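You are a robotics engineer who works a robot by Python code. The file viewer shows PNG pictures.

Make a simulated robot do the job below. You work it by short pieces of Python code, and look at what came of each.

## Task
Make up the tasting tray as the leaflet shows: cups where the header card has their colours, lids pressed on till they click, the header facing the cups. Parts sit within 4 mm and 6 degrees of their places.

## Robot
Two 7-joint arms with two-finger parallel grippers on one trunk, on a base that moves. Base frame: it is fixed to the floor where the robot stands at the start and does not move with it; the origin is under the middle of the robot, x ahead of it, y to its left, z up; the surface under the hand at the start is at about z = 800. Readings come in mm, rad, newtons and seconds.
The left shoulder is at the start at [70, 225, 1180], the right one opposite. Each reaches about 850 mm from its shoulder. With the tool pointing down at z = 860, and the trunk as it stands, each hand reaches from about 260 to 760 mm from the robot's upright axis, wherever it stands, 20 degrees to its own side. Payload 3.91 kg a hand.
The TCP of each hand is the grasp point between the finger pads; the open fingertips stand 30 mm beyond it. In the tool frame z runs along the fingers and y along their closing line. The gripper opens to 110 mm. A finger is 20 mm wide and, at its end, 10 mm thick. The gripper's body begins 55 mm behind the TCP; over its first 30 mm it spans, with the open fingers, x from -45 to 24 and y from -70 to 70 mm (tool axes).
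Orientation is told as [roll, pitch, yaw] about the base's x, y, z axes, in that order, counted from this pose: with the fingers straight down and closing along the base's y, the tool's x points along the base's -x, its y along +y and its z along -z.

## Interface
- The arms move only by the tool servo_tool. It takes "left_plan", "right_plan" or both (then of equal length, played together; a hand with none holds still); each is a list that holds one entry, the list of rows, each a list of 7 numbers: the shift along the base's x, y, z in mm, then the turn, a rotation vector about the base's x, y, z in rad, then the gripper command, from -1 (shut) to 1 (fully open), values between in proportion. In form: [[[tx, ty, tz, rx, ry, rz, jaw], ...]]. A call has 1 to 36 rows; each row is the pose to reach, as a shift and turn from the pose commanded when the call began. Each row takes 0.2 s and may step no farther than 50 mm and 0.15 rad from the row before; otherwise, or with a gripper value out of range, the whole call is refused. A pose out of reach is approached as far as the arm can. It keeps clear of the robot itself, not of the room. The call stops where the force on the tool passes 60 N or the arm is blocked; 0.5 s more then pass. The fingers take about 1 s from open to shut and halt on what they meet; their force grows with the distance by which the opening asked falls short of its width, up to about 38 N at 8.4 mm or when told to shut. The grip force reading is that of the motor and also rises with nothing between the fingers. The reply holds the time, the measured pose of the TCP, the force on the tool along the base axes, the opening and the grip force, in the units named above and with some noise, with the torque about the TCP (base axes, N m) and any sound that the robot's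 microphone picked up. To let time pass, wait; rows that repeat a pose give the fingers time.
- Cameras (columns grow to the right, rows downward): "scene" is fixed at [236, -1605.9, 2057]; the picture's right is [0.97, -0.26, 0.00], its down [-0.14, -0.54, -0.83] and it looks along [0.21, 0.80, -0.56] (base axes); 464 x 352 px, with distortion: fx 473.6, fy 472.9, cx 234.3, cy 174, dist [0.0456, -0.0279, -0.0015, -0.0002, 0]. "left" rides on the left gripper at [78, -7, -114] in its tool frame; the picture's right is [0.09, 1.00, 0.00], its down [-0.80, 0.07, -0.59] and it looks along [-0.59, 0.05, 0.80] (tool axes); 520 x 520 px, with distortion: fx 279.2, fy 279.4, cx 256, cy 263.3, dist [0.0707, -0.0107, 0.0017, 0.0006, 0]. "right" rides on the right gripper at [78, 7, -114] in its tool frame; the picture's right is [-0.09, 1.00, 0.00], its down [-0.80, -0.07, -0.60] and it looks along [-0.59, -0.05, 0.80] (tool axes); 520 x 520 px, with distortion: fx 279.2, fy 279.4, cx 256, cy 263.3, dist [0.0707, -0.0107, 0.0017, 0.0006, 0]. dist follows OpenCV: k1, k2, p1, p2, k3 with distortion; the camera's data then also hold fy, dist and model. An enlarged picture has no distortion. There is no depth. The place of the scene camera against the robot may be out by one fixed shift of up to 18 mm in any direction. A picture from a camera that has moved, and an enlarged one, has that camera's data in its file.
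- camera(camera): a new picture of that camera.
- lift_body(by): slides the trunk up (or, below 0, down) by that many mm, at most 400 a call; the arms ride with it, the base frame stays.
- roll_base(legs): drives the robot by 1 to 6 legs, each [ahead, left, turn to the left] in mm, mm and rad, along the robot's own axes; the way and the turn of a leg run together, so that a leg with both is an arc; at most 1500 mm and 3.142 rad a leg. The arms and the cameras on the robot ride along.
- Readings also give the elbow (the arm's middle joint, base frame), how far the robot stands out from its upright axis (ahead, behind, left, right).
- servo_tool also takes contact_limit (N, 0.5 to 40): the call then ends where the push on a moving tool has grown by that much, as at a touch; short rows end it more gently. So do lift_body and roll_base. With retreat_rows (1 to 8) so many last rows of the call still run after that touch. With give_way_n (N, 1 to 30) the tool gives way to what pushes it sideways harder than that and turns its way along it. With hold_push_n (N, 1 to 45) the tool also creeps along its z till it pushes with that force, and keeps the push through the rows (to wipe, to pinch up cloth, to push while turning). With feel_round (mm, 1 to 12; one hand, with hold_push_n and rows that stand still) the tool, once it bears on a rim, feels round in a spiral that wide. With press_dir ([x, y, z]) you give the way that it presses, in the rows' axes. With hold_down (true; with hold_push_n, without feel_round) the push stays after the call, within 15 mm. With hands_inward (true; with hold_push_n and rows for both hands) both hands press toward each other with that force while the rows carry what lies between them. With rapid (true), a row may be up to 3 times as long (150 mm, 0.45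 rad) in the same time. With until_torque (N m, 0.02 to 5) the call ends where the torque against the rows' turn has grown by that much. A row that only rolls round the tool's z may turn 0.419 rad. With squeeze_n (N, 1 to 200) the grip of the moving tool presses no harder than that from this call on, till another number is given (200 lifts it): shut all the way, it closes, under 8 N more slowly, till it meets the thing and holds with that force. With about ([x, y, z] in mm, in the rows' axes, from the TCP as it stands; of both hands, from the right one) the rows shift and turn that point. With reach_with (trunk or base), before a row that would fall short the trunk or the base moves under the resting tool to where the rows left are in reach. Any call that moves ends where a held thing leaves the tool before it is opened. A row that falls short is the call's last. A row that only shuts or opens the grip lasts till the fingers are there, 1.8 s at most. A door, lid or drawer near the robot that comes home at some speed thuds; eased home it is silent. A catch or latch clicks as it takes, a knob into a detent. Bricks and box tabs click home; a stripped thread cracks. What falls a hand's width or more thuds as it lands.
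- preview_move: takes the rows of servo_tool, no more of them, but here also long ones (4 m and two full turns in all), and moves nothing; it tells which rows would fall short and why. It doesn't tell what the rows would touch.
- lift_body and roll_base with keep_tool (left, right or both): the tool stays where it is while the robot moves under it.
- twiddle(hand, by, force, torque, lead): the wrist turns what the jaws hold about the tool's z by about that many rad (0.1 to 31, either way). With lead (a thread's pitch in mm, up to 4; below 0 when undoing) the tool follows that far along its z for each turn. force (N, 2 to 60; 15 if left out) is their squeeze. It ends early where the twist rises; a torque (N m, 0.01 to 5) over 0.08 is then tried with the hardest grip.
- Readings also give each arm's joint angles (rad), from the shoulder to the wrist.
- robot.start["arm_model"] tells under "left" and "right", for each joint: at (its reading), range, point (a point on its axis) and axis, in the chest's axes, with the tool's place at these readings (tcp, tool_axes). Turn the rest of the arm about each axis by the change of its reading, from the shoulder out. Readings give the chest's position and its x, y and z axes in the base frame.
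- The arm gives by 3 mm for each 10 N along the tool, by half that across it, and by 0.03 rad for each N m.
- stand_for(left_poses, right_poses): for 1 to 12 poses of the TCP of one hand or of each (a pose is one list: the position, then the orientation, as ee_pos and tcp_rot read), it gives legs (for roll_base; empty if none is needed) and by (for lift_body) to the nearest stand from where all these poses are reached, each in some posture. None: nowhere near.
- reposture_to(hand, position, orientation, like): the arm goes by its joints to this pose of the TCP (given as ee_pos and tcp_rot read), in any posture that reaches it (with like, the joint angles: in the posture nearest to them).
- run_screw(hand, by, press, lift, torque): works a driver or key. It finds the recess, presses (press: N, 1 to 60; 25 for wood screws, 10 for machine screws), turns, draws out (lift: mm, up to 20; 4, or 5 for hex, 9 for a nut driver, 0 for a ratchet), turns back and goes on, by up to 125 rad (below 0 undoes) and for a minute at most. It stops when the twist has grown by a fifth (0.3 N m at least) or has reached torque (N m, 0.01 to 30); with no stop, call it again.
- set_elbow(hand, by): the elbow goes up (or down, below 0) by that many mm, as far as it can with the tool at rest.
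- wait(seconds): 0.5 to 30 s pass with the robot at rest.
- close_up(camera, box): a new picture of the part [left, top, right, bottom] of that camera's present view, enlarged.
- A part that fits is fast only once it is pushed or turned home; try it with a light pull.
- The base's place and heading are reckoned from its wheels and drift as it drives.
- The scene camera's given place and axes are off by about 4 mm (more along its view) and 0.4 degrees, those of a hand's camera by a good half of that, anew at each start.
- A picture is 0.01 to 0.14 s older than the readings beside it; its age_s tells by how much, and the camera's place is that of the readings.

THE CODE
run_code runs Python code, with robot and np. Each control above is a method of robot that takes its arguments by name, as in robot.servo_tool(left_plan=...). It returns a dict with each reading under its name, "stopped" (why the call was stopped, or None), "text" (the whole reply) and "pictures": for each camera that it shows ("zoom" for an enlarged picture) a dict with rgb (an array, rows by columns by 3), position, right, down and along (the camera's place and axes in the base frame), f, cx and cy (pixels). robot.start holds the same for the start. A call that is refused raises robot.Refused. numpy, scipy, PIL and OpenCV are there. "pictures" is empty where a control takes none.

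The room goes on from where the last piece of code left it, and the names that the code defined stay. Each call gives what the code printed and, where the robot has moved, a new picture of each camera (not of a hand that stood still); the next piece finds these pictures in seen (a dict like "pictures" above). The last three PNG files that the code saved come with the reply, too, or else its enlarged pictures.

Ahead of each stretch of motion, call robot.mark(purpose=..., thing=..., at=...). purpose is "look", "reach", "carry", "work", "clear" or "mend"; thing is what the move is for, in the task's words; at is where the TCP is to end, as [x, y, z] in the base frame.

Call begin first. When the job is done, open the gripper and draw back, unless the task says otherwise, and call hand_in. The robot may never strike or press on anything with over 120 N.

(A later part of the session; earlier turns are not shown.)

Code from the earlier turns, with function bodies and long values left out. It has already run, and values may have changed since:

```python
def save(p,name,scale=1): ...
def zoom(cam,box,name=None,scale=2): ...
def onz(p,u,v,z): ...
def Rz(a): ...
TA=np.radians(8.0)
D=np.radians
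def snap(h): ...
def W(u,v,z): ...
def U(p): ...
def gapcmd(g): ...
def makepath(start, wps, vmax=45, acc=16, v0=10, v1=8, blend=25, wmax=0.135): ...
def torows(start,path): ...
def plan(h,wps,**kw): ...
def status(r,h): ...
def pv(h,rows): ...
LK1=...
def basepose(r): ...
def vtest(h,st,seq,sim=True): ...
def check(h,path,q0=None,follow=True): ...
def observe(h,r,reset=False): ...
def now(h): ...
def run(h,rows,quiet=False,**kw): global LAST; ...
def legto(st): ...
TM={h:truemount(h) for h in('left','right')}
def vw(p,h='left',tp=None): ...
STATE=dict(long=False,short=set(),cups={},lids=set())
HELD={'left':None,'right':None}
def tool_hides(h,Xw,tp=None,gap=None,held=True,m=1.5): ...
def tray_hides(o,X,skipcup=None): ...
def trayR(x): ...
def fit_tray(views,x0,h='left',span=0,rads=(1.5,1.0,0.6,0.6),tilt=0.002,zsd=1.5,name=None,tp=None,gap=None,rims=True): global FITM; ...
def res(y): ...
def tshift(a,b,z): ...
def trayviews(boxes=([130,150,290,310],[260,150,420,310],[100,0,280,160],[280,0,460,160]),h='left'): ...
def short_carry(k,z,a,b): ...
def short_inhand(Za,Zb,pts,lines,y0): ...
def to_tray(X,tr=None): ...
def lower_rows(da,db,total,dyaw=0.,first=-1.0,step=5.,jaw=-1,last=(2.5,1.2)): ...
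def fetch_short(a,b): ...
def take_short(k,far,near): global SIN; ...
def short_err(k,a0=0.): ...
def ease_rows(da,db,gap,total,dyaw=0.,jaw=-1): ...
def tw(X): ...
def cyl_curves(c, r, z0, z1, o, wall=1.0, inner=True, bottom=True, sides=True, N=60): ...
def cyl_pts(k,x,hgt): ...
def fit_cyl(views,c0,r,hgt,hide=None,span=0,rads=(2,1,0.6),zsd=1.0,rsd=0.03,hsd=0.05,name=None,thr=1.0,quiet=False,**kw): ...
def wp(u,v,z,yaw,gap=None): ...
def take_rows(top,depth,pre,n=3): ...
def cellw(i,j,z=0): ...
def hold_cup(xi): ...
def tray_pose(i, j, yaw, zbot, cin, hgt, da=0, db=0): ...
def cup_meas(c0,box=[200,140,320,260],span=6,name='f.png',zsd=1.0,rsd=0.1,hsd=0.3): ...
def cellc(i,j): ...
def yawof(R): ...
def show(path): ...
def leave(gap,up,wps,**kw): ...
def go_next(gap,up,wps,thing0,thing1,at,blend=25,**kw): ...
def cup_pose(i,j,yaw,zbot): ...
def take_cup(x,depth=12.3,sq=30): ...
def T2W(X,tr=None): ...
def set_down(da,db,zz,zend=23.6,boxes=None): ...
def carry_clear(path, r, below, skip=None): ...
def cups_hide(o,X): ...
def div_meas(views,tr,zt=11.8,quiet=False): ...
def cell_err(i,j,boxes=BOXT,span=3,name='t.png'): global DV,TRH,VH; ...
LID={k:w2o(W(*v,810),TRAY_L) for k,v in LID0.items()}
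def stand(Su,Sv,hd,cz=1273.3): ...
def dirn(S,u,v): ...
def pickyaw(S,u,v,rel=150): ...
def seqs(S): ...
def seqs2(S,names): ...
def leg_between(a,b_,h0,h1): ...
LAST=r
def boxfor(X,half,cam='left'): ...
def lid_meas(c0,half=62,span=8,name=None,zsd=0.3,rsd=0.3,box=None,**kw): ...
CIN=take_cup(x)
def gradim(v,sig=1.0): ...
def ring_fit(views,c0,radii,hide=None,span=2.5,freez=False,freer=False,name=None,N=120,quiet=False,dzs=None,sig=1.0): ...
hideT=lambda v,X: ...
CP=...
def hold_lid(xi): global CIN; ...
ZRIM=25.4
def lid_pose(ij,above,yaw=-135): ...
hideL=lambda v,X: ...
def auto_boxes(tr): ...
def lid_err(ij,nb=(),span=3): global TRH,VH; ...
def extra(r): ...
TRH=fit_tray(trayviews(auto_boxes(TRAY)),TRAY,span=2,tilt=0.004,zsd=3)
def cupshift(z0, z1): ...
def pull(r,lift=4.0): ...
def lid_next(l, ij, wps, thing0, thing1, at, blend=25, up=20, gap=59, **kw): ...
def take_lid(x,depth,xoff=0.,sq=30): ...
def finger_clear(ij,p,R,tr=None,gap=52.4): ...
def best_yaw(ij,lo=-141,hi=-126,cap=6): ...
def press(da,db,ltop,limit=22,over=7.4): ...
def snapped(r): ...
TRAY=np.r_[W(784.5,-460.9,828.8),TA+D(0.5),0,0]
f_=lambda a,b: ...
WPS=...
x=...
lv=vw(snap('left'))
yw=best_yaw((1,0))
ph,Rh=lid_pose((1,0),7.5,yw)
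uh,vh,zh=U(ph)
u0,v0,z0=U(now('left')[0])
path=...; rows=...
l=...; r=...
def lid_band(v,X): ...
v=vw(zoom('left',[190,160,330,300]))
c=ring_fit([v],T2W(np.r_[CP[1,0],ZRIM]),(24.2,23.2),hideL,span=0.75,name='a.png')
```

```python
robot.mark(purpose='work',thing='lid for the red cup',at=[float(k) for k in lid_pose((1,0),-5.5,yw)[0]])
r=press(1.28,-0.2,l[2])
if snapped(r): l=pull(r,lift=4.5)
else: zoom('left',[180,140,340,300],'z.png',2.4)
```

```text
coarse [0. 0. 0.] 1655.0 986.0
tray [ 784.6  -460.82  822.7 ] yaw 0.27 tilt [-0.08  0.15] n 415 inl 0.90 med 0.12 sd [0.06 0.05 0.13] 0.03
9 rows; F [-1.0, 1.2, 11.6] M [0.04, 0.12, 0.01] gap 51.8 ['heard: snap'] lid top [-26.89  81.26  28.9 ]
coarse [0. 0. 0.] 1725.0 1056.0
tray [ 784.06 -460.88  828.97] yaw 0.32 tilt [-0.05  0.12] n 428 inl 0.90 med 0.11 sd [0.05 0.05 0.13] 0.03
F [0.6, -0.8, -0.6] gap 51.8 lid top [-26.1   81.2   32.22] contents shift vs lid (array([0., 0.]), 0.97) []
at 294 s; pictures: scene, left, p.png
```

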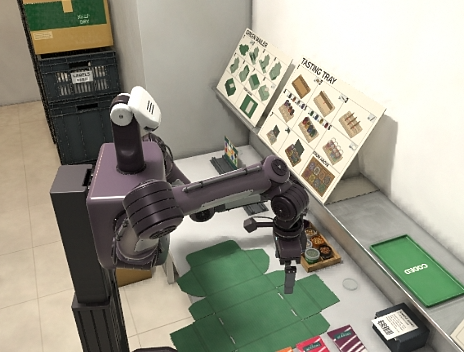

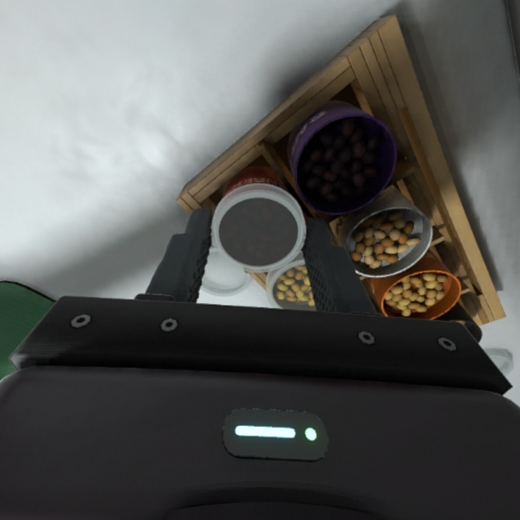

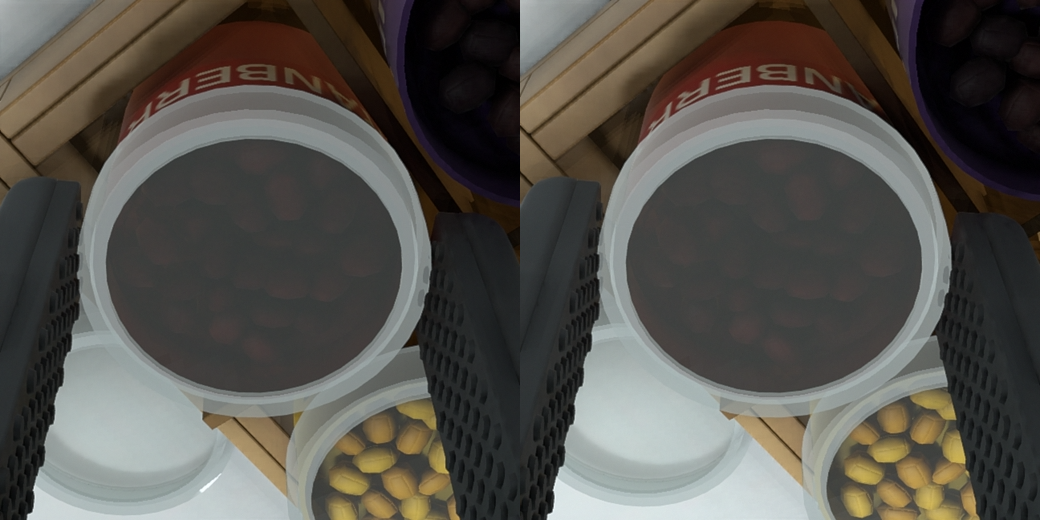

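```python
LID['lid8']=W(808,290,810.5)
cu={ij:U(T2W(np.r_[CP[ij],0],TRAY))[:2] for ij in CP}
def place(ij): c=cu[ij];return [(c[0],c[1],896,-134),(c[0],c[1],874,-134),(c[0],c[1],900,-134)]
SD={'lid6':[(660,-410,885,-150),(693,-417,848,-172),(693,-417,832,-172),(690,-420,895,-165)]+place((0,1)),
    'lid7':[(660,-410,885,-150),(811,-434,900,-134),(825,-640,885,-130),(832,-682,848,-128),(832,-682,832,-128),(830,-640,895,-130)]+place((0,2)),
    'lid5':[(660,-410,885,-150),(811,-488,900,-134),(740,-310,895,-120),(735,-255,860,-105),(806,-190,848,-100),(806,-190,832,-100),(790,-230,848,-105),(740,-280,880,-115),(750,-330,896,-125)]+place((0,3))}
for ax in ((235,-410,-45),(225,-400,-42),(245,-420,-48),(230,-400,-50)):
    st=ax+(1273.5,);S_=np.array(ax[:2])+(Rz(D(ax[2]))@[70,225,0])[:2];print(ax,'S',S_.round())
    for k,sq in SD.items():
        t_=vtest('left',st,sq)
        if t_: print('    ',k,t_[:125])
SC={'lid8':[(700,-250,885,-120),(790,-100,856,-70),(808,100,856,-40),(808,290,852,-20),(808,290,832,-20),(808,280,852,-20),(808,60,856,-45),(780,-150,856,-85),(735,-280,875,-120),(750,-330,896,-128)]+place((0,0)),
    'hdr':[(700,-250,885,-120),(729,40,886,-90),(729,121,886,-90),(729,121,906,-90),(690,-30,904,-90),(680,-250,904,-90),(700,-318,906,-90),(850,-322,912,-90),(850,-523,912,-90),(850,-523,888,-90),(850,-600,890,-95),(690,-600,890,-110)]}
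for ax in ((237,-270,-42,1273.5),(237,-270,-42,1300),(240,-290,-35,1273.5),(240,-290,-35,1300),(235,-255,-45,1273.5)):
    S_=np.array(ax[:2])+(Rz(D(ax[2]))@[70,225,0])[:2];print(ax,'S',S_.round())
    for k,sq in SC.items():
        t_=vtest('left',ax,sq)
        if t_: print('    ',k,t_[:125])
```

```text
(235, -410, -45) S [ 444. -300.]
(225, -400, -42) S [ 428. -280.]
(245, -420, -48) S [ 459. -321.]
(230, -400, -50) S [ 447. -309.]
(237, -270, -42, 1273.5) S [ 440. -150.]
(237, -270, -42, 1300) S [ 440. -150.]
(240, -290, -35, 1273.5) S [ 426. -146.]
     hdr  row 12 (row 12: the arm would meet the robot's body; short by 29.0 mm and 0.052 rad; another posture of the arm reaches the 
(240, -290, -35, 1300) S [ 426. -146.]
     hdr  row 12 (row 12: the arm would meet the robot's body; short by 49.0 mm and 0.087 rad; another posture of the arm reaches the 
(235, -255, -45, 1273.5) S [ 444. -145.]
at 294 s; pictures: scene
```

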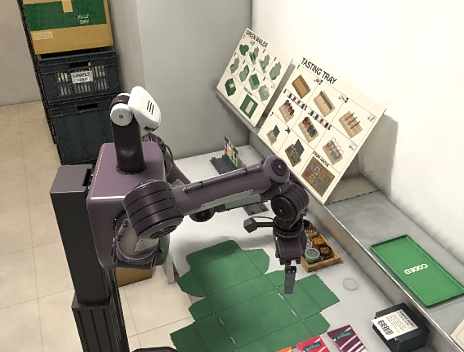

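```python
def lid_next(l,ij,wps,thing0,thing1,at,blend=25,up=20,gap=59,ab=(0,0),**kw):
    dz=l[2]-28.7;t,R=now('left');d=np.array(tshift(ab[0],ab[1],-dz))
    st=(t+d,R,gapcmd(gap));ww=[];last=st
    for w in [(st[0]+[0,0,up],R,gapcmd(gap))]+wps:
        w=tuple(w)+(None,)*(3-len(w));last=tuple(b_ if a_ is None else a_ for a_,b_ in zip(w,last));ww.append(last)
    path=makepath(st,ww,blend=blend,v0=11,**kw);check('left',path)
    if not pv('left',torows((t,R),path)): show(path);return None
    robot.mark(purpose='clear',thing=thing0,at=[float(k) for k in st[0]+[0,0,up]]);d=[float(k) for k in d]
    r=run('left',[[d[0],d[1],d[2]*0.7,0,0,0,-1],d+[0,0,0,-1],d+[0,0,0,gapcmd(gap)]],quiet=True);HELD['left']=None;print('released',r['left_finger_gap'],r['left_force'],extra(r))
    STATE['lids'].add(ij);CP[ij]=l[:2]+ab
    robot.mark(purpose='reach',thing=thing1,at=[float(k) for k in at])
    return run('left',torows(now('left'),path))
c=U(LID['lid6']);u0,v0,z0=U(now('left')[0])
WPS=[wp(u0-28,v0-8,902,-137,62),wp(678,-412,890,-152,66)]
r=lid_next(l,(1,0),WPS,'lid for the red cup','lid',W(c[0],c[1],832),ab=(-0.9,0))
save(snap('left'),'l.png',2)
STD=(235,-408,-45,1273.5);print(legto(STD))
```

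```text
sim ok True J6 -1.88 -1.78 J5 -0.02 0.09 shelf 28 end q [ 0.29  0.02  0.08  1.59 -0.02 -1.88 -2.41]
6 rows: every row is in reach
released 58.7 [1.1, 0.1, 0.0] []
left t=296.9 uvz=[ 678.1  -411.81  890.46] rpy=[  -0.      0.07 -151.94] F=[0.5, 0.8, -0.1] M=[-0.01, 0.0, -0.02] gap=65.8 grip=0.1
   q=[0.271, 0.037, 0.042, 1.611, 0.073, -1.874, -2.477] elbow=[ 337. -330.  989.] chestz=1273.6 shelf=40 stopped=None
   !! ["left joints allow a turn about the tool's z of: [1.222, -1.92]"]
[62.48127453555677, 154.49684533071937, -0.4857718232379019]
at 297 s; pictures: scene, left, l.png
```

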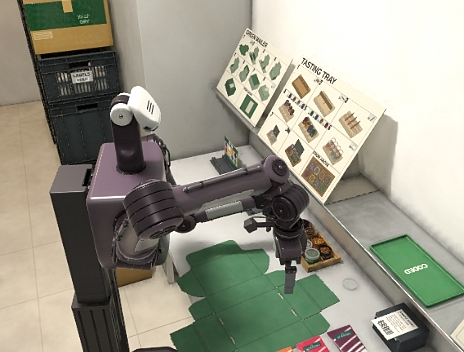

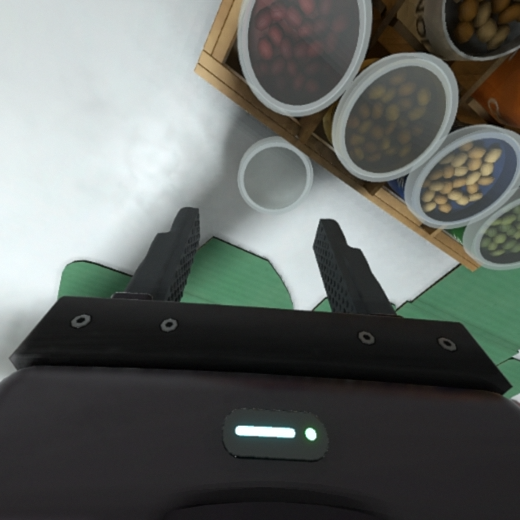

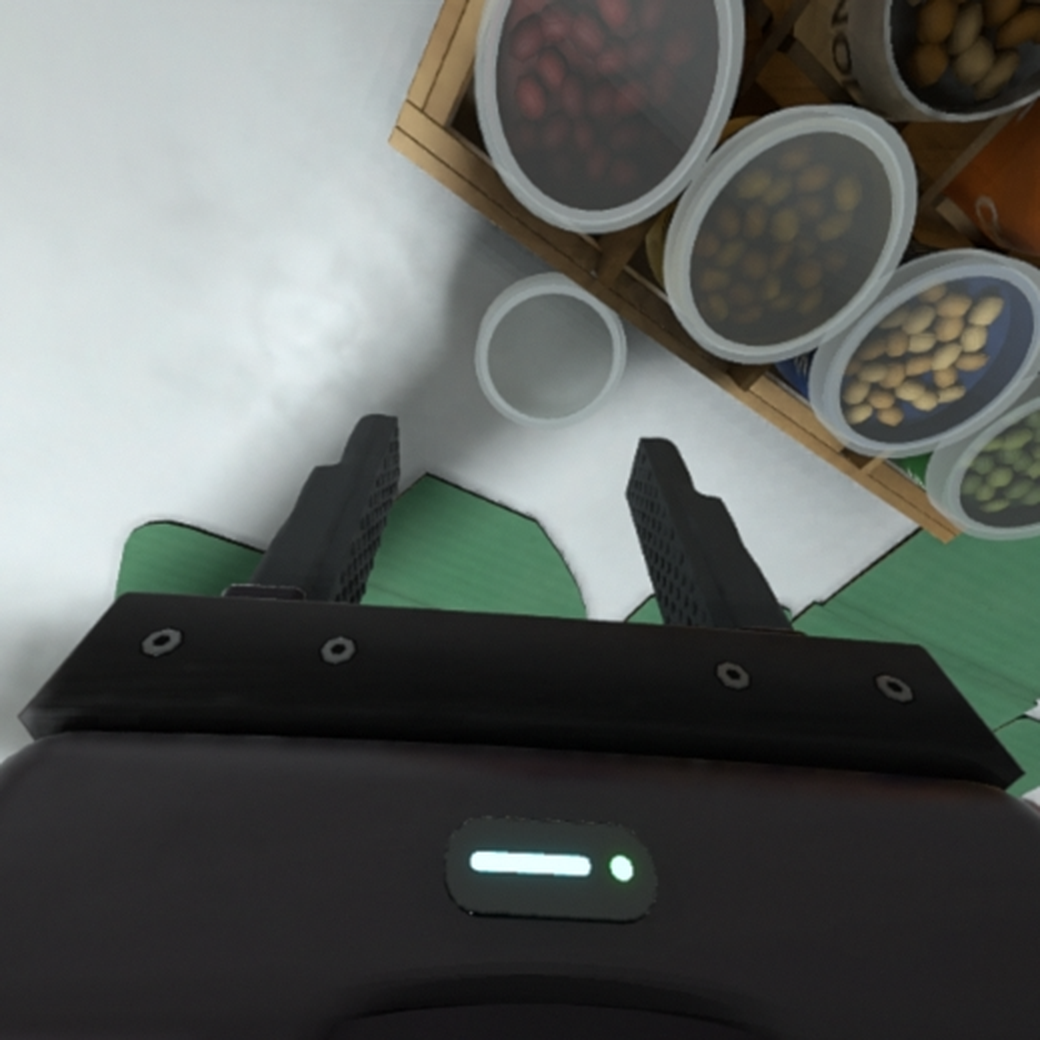

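```python
TRAY_B=TRAY.copy();LID_B={k:v.copy() for k,v in LID.items()}
x6=lid_meas(LID['lid6'],50,span=6,bottom=False);LID_B['lid6']=x6[:3].copy()
robot.mark(purpose='reach',thing='lid',at=[float(k) for k in W(c[0],c[1],832)])
r=robot.roll_base(legs=[legto(STD)],keep_tool='left');LAST=r
observe('left',r,True);status(r,'left');bb,hd=basepose(r);print(U(bb),np.degrees(hd-TA))
```

```text
cyl [ 692.76 -416.36  809.71] r 26.30 h 8.95 n 55 inl 1.00 med 0.02
   in tool [10.71 10.91 80.76]
left t=301.5 uvz=[ 675.58 -414.14  890.53] rpy=[   0.26    0.11 -151.87] F=[0.1, -0.1, 0.0] M=[-0.05, -0.02, 0.02] gap=65.8 grip=0.1
   q=[-0.377, -0.012, 0.218, 2.257, 0.227, -1.887, -2.292] elbow=[ 378. -234.  987.] chestz=1273.9 shelf=39 stopped=None
[ 229.32 -408.9     0.  ] -44.84118622691193
at 302 s; pictures: scene, right, left, 1736_zoom.png
```

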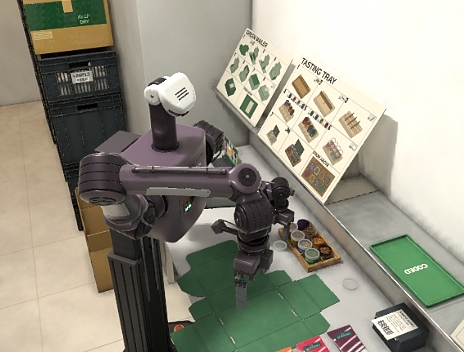

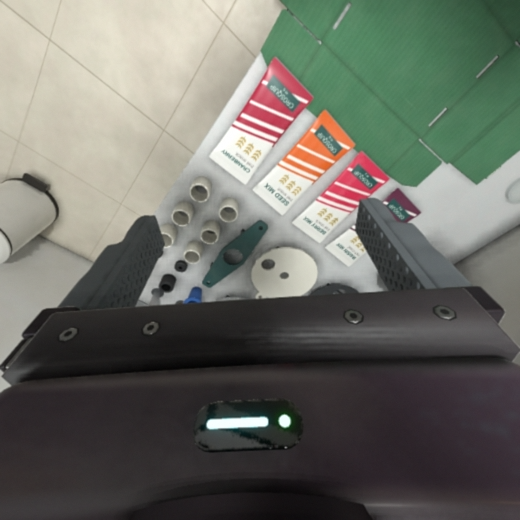

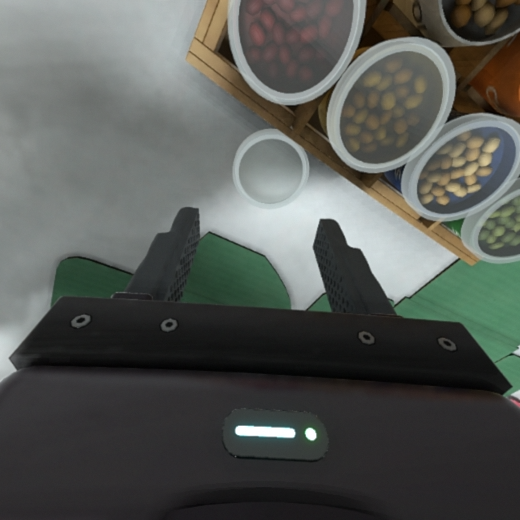

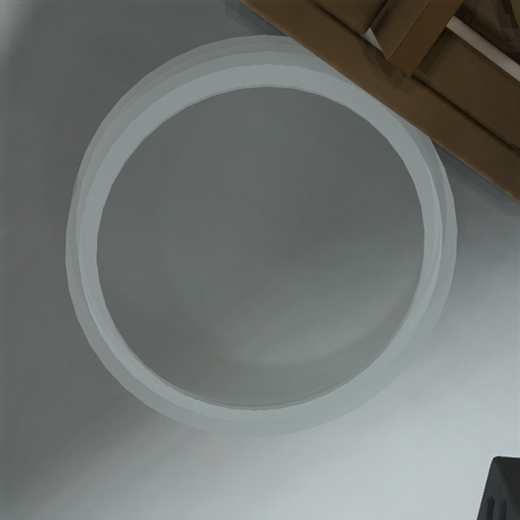

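```python
tr=fit_tray(trayviews(([170,0,320,150],[260,80,410,230],[370,140,520,290])),TRAY_B,span=8,tilt=0.004,zsd=3,name='t.png')
x6=lid_meas(LID_B['lid6'],50,span=8,bottom=False)
print('shift tray',U(tr[:3])-U(TRAY_B[:3]),np.degrees(tr[3]-TRAY_B[3]),'lid',U(x6[:3])-U(LID_B['lid6']),'lid in tray',to_tray(x6[:3],tr))
```

```text
coarse [-0.5  1.5  0. ] 680.0 335.0
tray [ 784.01 -458.85  828.26] yaw 0.64 tilt [ 0.02 -0.01] n 170 inl 0.95 med 0.06 sd [0.08 0.16 0.52] 0.04
cyl [ 692.56 -413.67  809.73] r 26.32 h 8.95 n 56 inl 1.00 med 0.02
   in tool [15.04  7.23 80.87]
shift tray [-0.49  2.05 -0.54] 0.1366229534080721 lid [-0.2   2.69  0.02] lid in tray [-90.95  46.19 -18.53]
at 302 s; pictures: t.png
```

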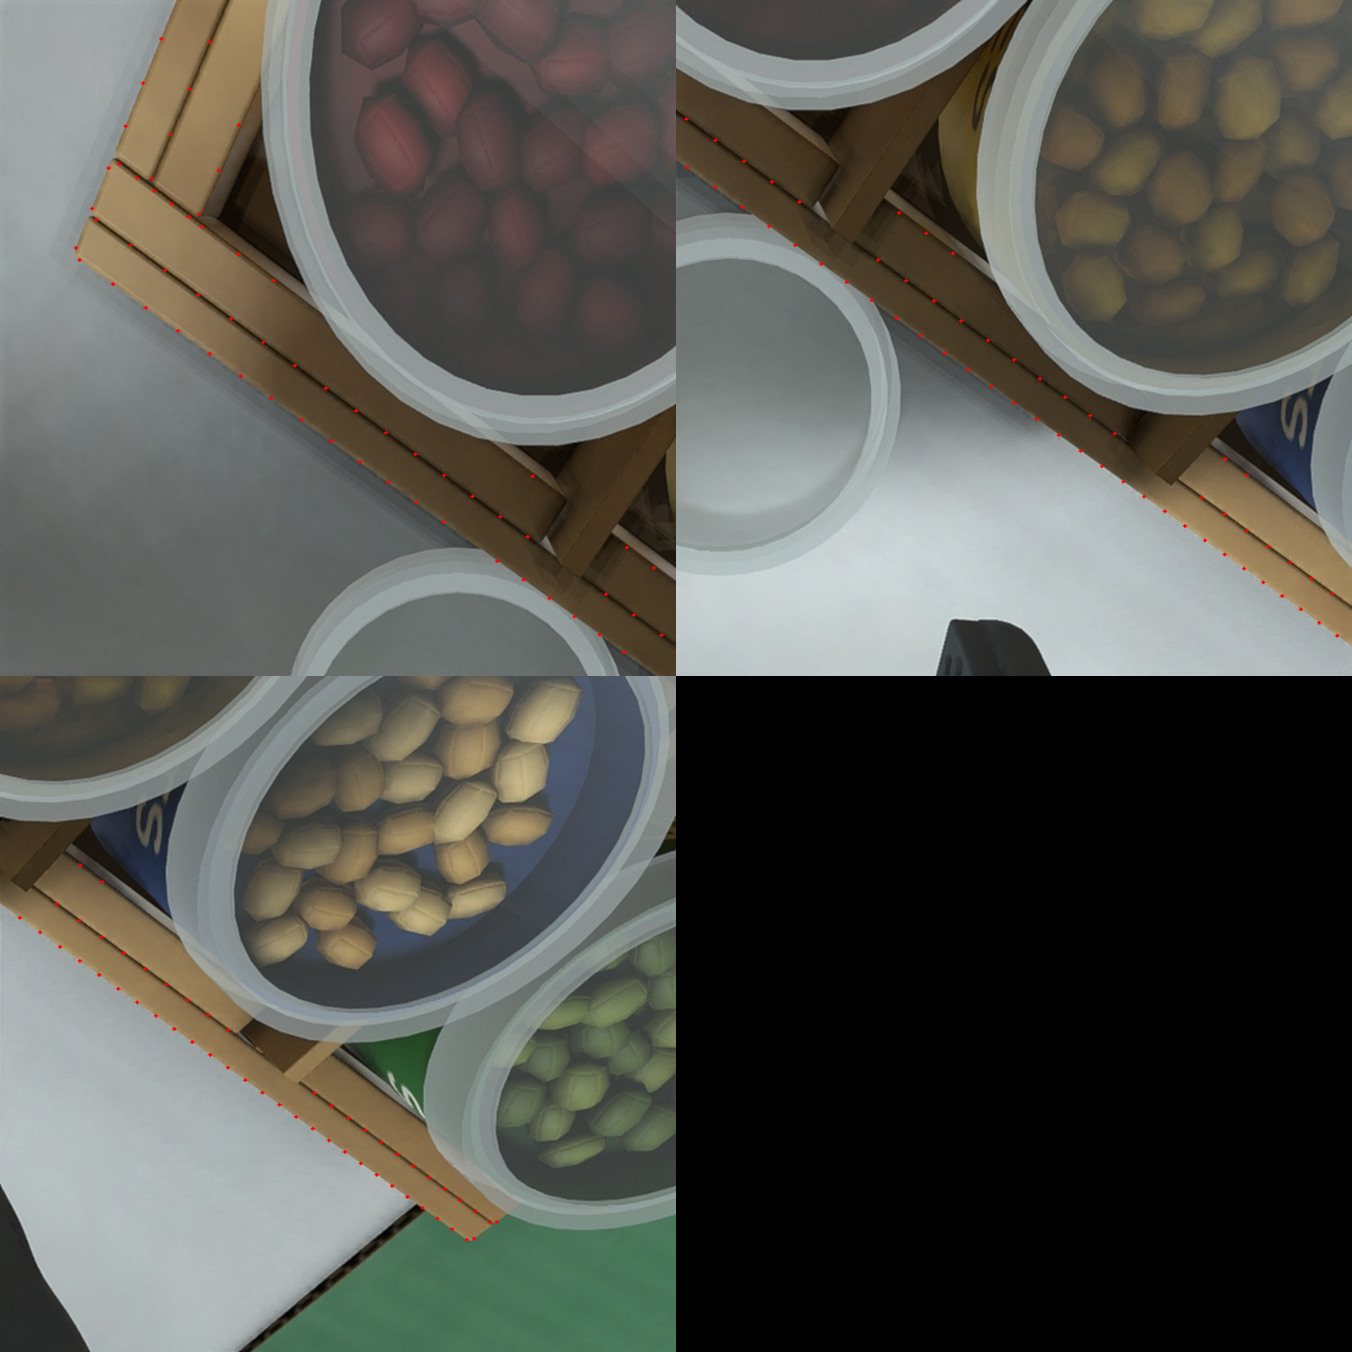

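```python
TRAY=np.r_[tr[:4],0,0];TRAY[2]=828.7
def rereg(tr0,tr1,X): return Rz(tr1[3]-tr0[3])@(X-tr0[:3])*[1,1,1]+np.r_[tr1[:2],tr0[2]]
for k in ('lid5','lid7','lid8'): LID[k]=rereg(TRAY_B,TRAY,LID_B[k])
LID['lid6']=x6[:3].copy();c=U(LID['lid6'])
rows,path=plan('left',[wp(c[0]-6,c[1],868,-168),wp(c[0]-1,c[1],848,-170)],blend=15,v0=9,v1=6);check('left',path);show(path)
def lid_meas(c0,half=62,span=8,name=None,zsd=0.3,rsd=0.3,box=None,tray=False,**kw):
    v=vw(zoom('left',box or boxfor(c0,half)))
    def hide(v,X):
        h_=tool_hides('left',X,held=False)
        if tray: Rt=trayR(TRAY);h_|=tray_hides(Rt.T@(v['position']-TRAY[:3]),(X-TRAY[:3])@Rt+[1.2,0,0])
        return h_
    x=fit_cyl([v],c0,26.2,8.95,hide=hide,span=span,zsd=zsd,rsd=rsd,hsd=0.3,wall=4.15,sides=False,rads=(1.2,0.8,0.5),thr=0.5,name=name,**kw)
    t,R=now('left');print('   in tool',(x[:3]-t)@R);return x
if pv('left',rows):
    r=run('left',rows);x=lid_meas(LID['lid6'],box=[195,140,325,270],span=3,name='f.png',zsd=1,rsd=0.01,tray=True)
```

```text
sim ok True J6 -1.89 -1.78 J5 0.14 0.22 shelf 40 end q [-0.33 -0.07  0.28  2.11  0.14 -1.78 -2.6 ]
(677 -414 888|-153|66) (679 -414 883|-158|66) (684 -414 873|-164|66) (688 -414 862|-168|66) (690 -414 854|-169|66) (692 -414 848|-170|66)
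6 rows: every row is in reach
left t=303.2 uvz=[ 691.21 -413.46  847.97] rpy=[  -0.09   -0.08 -169.86] F=[-0.4, -0.3, -0.5] M=[0.01, -0.02, 0.03] gap=65.8 grip=0.1
   q=[-0.339, -0.073, 0.283, 2.121, 0.122, -1.778, -2.594] elbow=[ 373. -253.  984.] chestz=1273.9 shelf=80 stopped=None
   !! ["left joints allow a turn about the tool's z of: [0.524, -2.094]"]
cyl [ 693.44 -413.25  809.47] r 26.20 h 8.95 n 51 inl 1.00 med 0.02
   in tool [ 2.29  0.24 38.49]
at 303 s; pictures: scene, left, f.png
```

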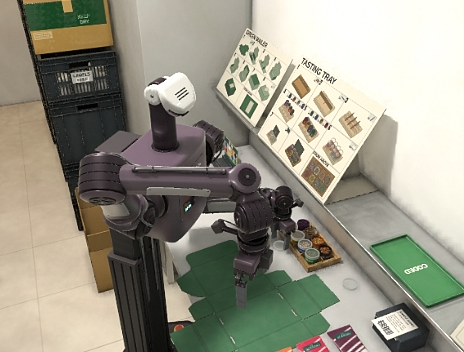

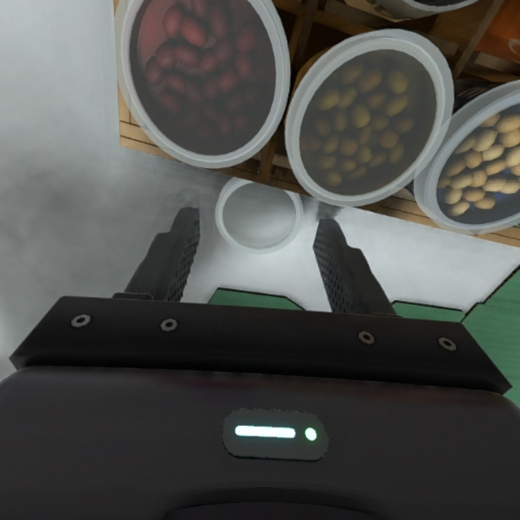

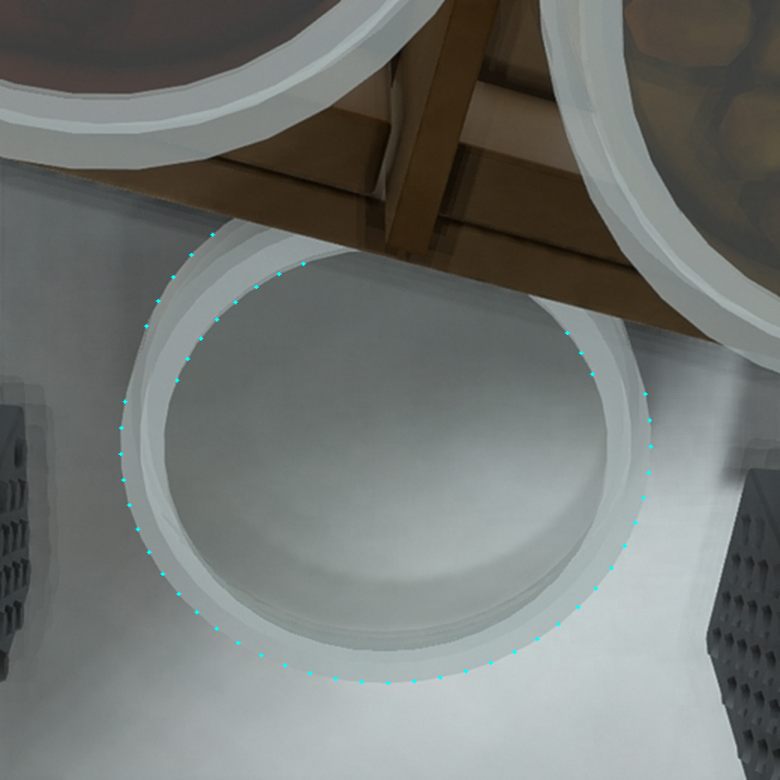

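```python
def take_lid(x,depth,xoff=0.,sq=30,tray=False):
    t,R=now('left');rows=take_rows(x[:3]-R@np.array([xoff,0,0]),depth,60,n=4)
    r=run('left',rows[:-1],contact_limit=4,quiet=True);print('down',r['left_force'],r['stopped'],U(now('left')[0]))
    r=run('left',[[0,0,0,0,0,0,-1]],squeeze_n=sq,quiet=True);print('gap',r['left_finger_gap'],'grip',r['left_grip_force'],'F',r['left_force'],r['stopped'])
    t,R=now('left')
    xi=lid_meas(t+R@np.array([xoff,0,30-depth]),box=[190,160,330,300],span=2.5,name='f.png',zsd=3,rsd=0.01,tray=tray);hold_lid(xi);return xi
def lid_clear(path):
    ps=np.array([now('left')[0]]+[p for p,R,j in path]);ps=np.concatenate([np.linspace(a,b,8) for a,b in zip(ps[:-1],ps[1:])]);q=np.array([to_tray(p,TRAY) for p in ps]);out={}
    for k,c in CP.items():
        m=np.linalg.norm(q[:,:2]-c,axis=1)<26.3+26.3+3
        if m.any(): out[STATE['cups'][k]]=round(float((q[m,2]-CIN[2]-9).min()-(28.9 if k in STATE['lids'] else 25.4)),1)
    print('height over cups',out)
xi=take_lid(x,7.3,xoff=0.2,tray=True)
yw=best_yaw((0,1));ph,Rh=lid_pose((0,1),8,yw);uh,vh,zh=U(ph);u0,v0,z0=U(now('left')[0])
rows,path=plan('left',[(W(u0-4,v0,z0+12),now('left')[1]),wp(u0-8,v0,875,-162),wp(u0-4,v0-1,900,-154),wp(uh-30,vh+4,899,yw-3),(ph,Rh)],blend=14,acc=10,vmax=36,v0=6,v1=6)
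check('left',path);show(path);lid_clear(path);ok=pv('left',rows)
```

```text
down [-0.7, 0.1, 0.1] None [ 693.11 -413.2   832.27]
gap 51.6 grip 27.9 F [0.7, 0.1, -0.3] None
cyl [ 692.18 -413.25  810.76] r 26.20 h 8.95 n 38 inl 1.00 med 0.02
   in tool [-0.93 -0.18 21.61]
yaw -134.5 {'yellow': 4.7, 'orange': 5.2, 'purple': 4.8}
sim ok True J6 -1.96 -1.75 J5 0.12 0.29 shelf 28 end q [ 0.06  0.13  0.32  1.82  0.29 -1.93 -2.15]
(691 -413 838|-170|0) (688 -413 852|-168|0) (686 -413 873|-162|0) (691 -414 896|-155|0) (721 -419 900|-148|0) (756 -423 899|-142|0) (783 -427 898|-138|0) (799 -429 895|-135|0) (806 -430 894|-135|0) (812 -431 893|-134|0)
height over cups {'yellow': 4.8, 'orange': 7.9, 'white': 7.9, 'purple': 7.9, 'red': 10.1}
10 rows: every row is in reach
at 306 s; pictures: scene, left, f.png
```

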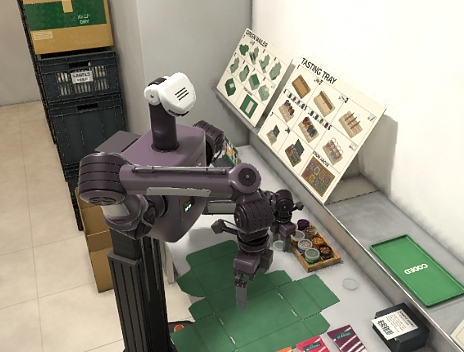

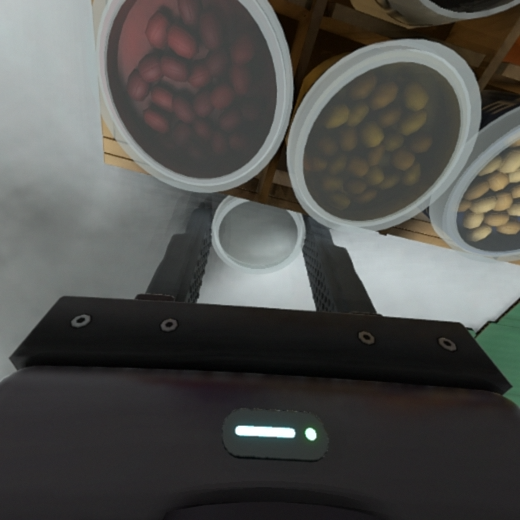

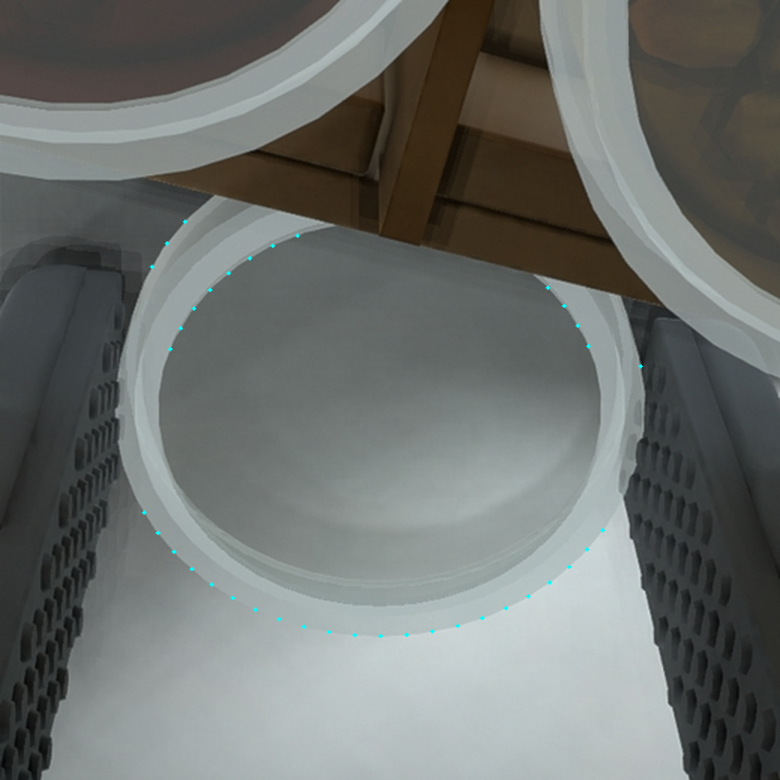

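```python
def lid_err(ij,nb=(),span=3):
    global TRH,VH
    VH=trayviews(auto_boxes(TRAY));TRH=fit_tray(VH,TRAY,span=span,tilt=0.004,zsd=3)
    t,R=now('left');v=vw(zoom('left',[190,160,330,300]))
    xi=lid_meas(t+R@CIN,box=[190,160,330,300],span=0.5,name=None,zsd=0.1,rsd=0.2)
    c=ring_fit([v],T2W(np.r_[CP[ij],ZRIM]),(24.2,23.2),hideL,span=0.75,name='a.png',quiet=False);ct=to_tray(c,TRH);print('target rim',ct[:2],'was',CP[ij])
    for k in nb:
        c0=T2W(np.r_[CP[k],ZRIM]);vv=vw(zoom('left',boxfor(c0,66)))
        cn=to_tray(ring_fit([vv],c0,(24.2,23.2),lambda v,X:tool_hides('left',X),span=2,quiet=True),TRH);print('  nb',k,cn[:2],'was',CP[k])
    l=to_tray(t+R@CIN,TRH);print('lid top in tray',l,'skirt above rim %.1f'%(l[2]-8.95-ZRIM),'err direct',ct[:2]-l[:2],'err by map',CP[ij]-l[:2])
    print('finger gaps after correction',finger_clear(ij,t+np.array(tshift(*(ct[:2]-l[:2]),0)),R,TRH))
    return ct,l
robot.mark(purpose='carry',thing='lid for the white cup',at=[float(k) for k in lid_pose((0,1),-5.5,yw)[0]])
r=run('left',rows)
if not r['stopped']: ct,l=lid_err((0,1),nb=((0,0),))
```

```text
left t=308.8 uvz=[ 811.93 -431.03  892.58] rpy=[   0.04    0.01 -133.93] F=[-0.9, -0.1, -0.1] M=[-0.02, 0.02, -0.02] gap=51.6 grip=28.5
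   q=[0.052, 0.119, 0.332, 1.829, 0.284, -1.925, -2.169] elbow=[ 497. -294.  978.] chestz=1274.7 shelf=35 stopped=None
   !! ["left joints allow a turn about the tool's z of: [1.571, -1.396]"]
coarse [-1.  0.  0.] 1718.0 962.0
tray [ 783.49 -458.57  828.95] yaw 1.01 tilt [0.32 0.03] n 431 inl 0.79 med 0.12 sd [0.04 0.05 0.12] 0.03
cyl [ 811.16 -431.59  870.97] r 26.23 h 8.96 n 63 inl 0.97 med 0.02
   in tool [-0.95 -0.18 21.61]
ring [ 809.93 -430.82  854.52] dr 0.00 n 103 q 1.65
target rim [26.93 27.42] was [27.2 27.2]
  nb (0, 0) [27.65 82.48] was [28.  82.3]
lid top in tray [28.16 26.74 41.85] skirt above rim 7.5 err direct [-1.23  0.68] err by map [-0.96  0.46]
finger gaps after correction {'yellow': 4.9, 'orange': 4.9, 'purple': 4.6}
at 309 s; pictures: scene, left, a.png
```

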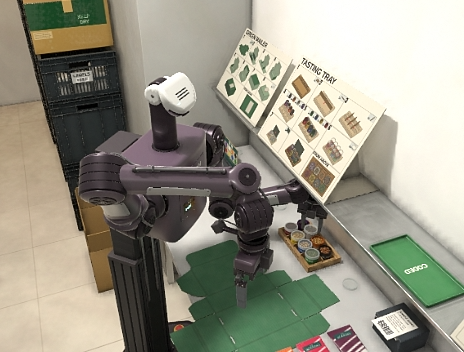

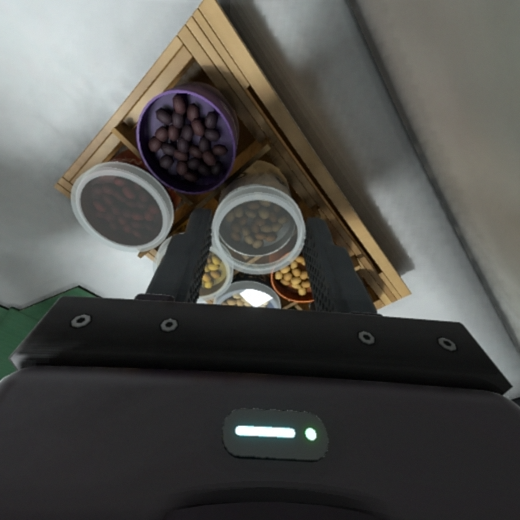

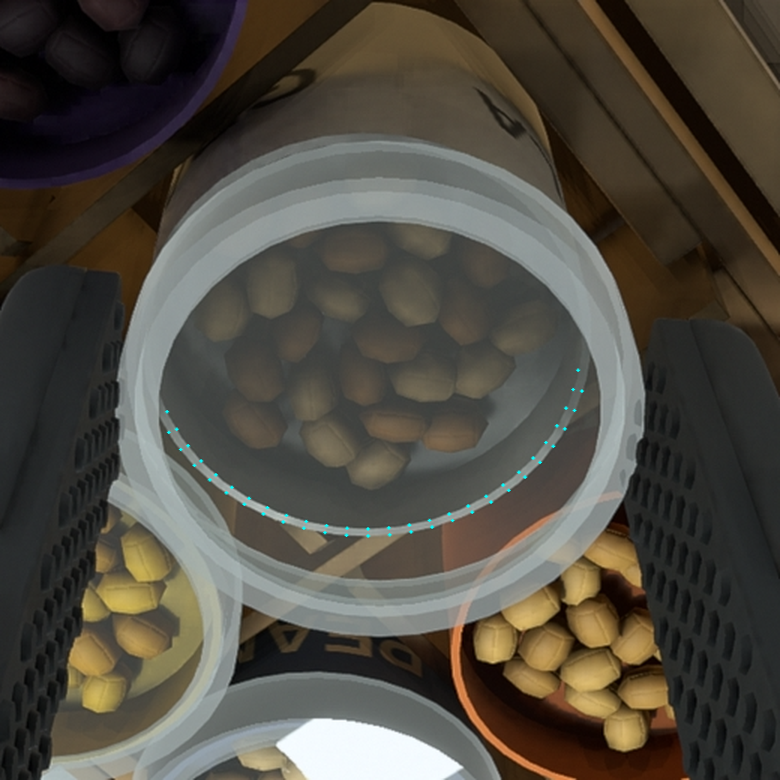

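```python
robot.mark(purpose='work',thing='lid for the white cup',at=[float(k) for k in lid_pose((0,1),-5.5,yw)[0]])
r=press(-1.1,0.6,l[2])
if snapped(r): l=pull(r,lift=4.5)
else: zoom('left',[180,140,340,300],'z.png',2.4)
```

```text
coarse [-0.5  0.5  0. ] 1604.0 952.0
tray [ 783.75 -458.26  822.96] yaw 0.86 tilt [0.34 0.08] n 404 inl 0.92 med 0.12 sd [0.04 0.05 0.14] 0.03
9 rows; F [0.9, 1.9, 13.5] M [0.06, 0.1, 0.01] gap 51.6 ['heard: snap'] lid top [26.96 27.02 28.36]
coarse [-1.  1.  0.] 1606.0 1015.0
tray [ 783.8  -458.31  830.11] yaw 0.93 tilt [ 0.3  -0.02] n 412 inl 0.89 med 0.12 sd [0.04 0.05 0.13] 0.03
F [-0.1, -0.8, -0.7] gap 51.6 lid top [27.03 26.98 31.22] contents shift vs lid (array([0., 0.]), 1.0) []
at 312 s; pictures: scene, left, p.png
```

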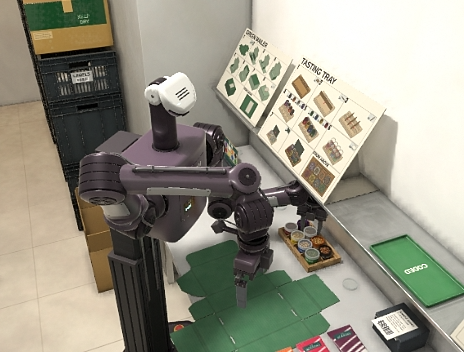

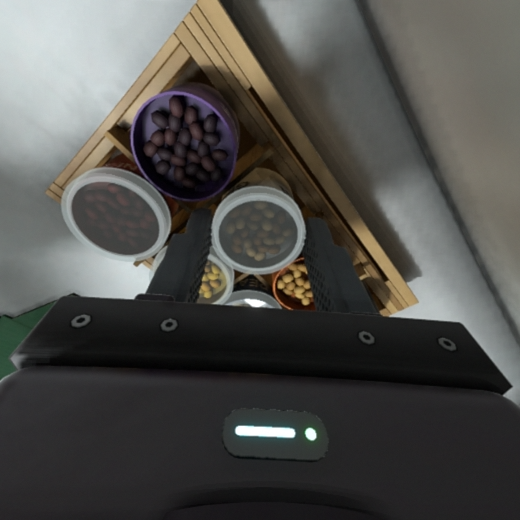

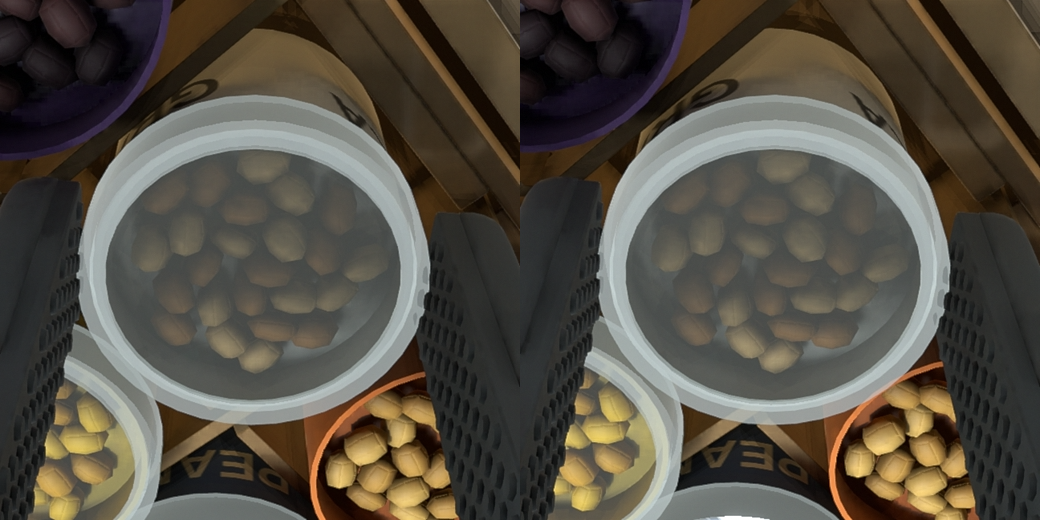

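```python
for n in ('LK1','ZB1','ZB2','ZB3','ZF1','ZF2','ZL6','L0','L1','R1','ZR2','ZR3'):
    p_=globals().get(n)
    if isinstance(p_,dict) and 'rgb' in p_: print(n,U(np.array(p_['position'])).round(),(Rz(-TA)@np.array(p_['along'])).round(2),round(p_['f']))
save(LK1,'a.png',2.4)
save(snap('right'),'b.png',2)
```

```text
LK1 [ 504. -231. 1019.] [ 0.92 -0.39  0.02] 279
ZB1 [ 504. -231. 1019.] [ 0.92 -0.39  0.02] 1064
ZB2 [ 504. -231. 1019.] [ 0.92 -0.39  0.02] 1666
ZB3 [ 505. -231. 1017.] [ 0.92 -0.39  0.02] 2505
ZF1 [ 504. -231. 1019.] [ 0.92 -0.39  0.02] 1828
ZF2 [ 504. -231. 1019.] [ 0.92 -0.39  0.02] 1828
ZL6 [ 504. -231. 1019.] [ 0.92 -0.39  0.02] 635
L0 [ 414.   15. 1221.] [ 0.59 -0.03 -0.8 ] 279
L1 [ 575. -271. 1221.] [ 0.6  -0.09 -0.8 ] 279
R1 [ 441. -595. 1399.] [ 0.56 -0.19 -0.81] 279
ZR2 [ 441. -595. 1399.] [ 0.56 -0.19 -0.81] 1129
ZR3 [ 441. -595. 1399.] [ 0.56 -0.19 -0.81] 2142
at 312 s; pictures: a.png, b.png
```

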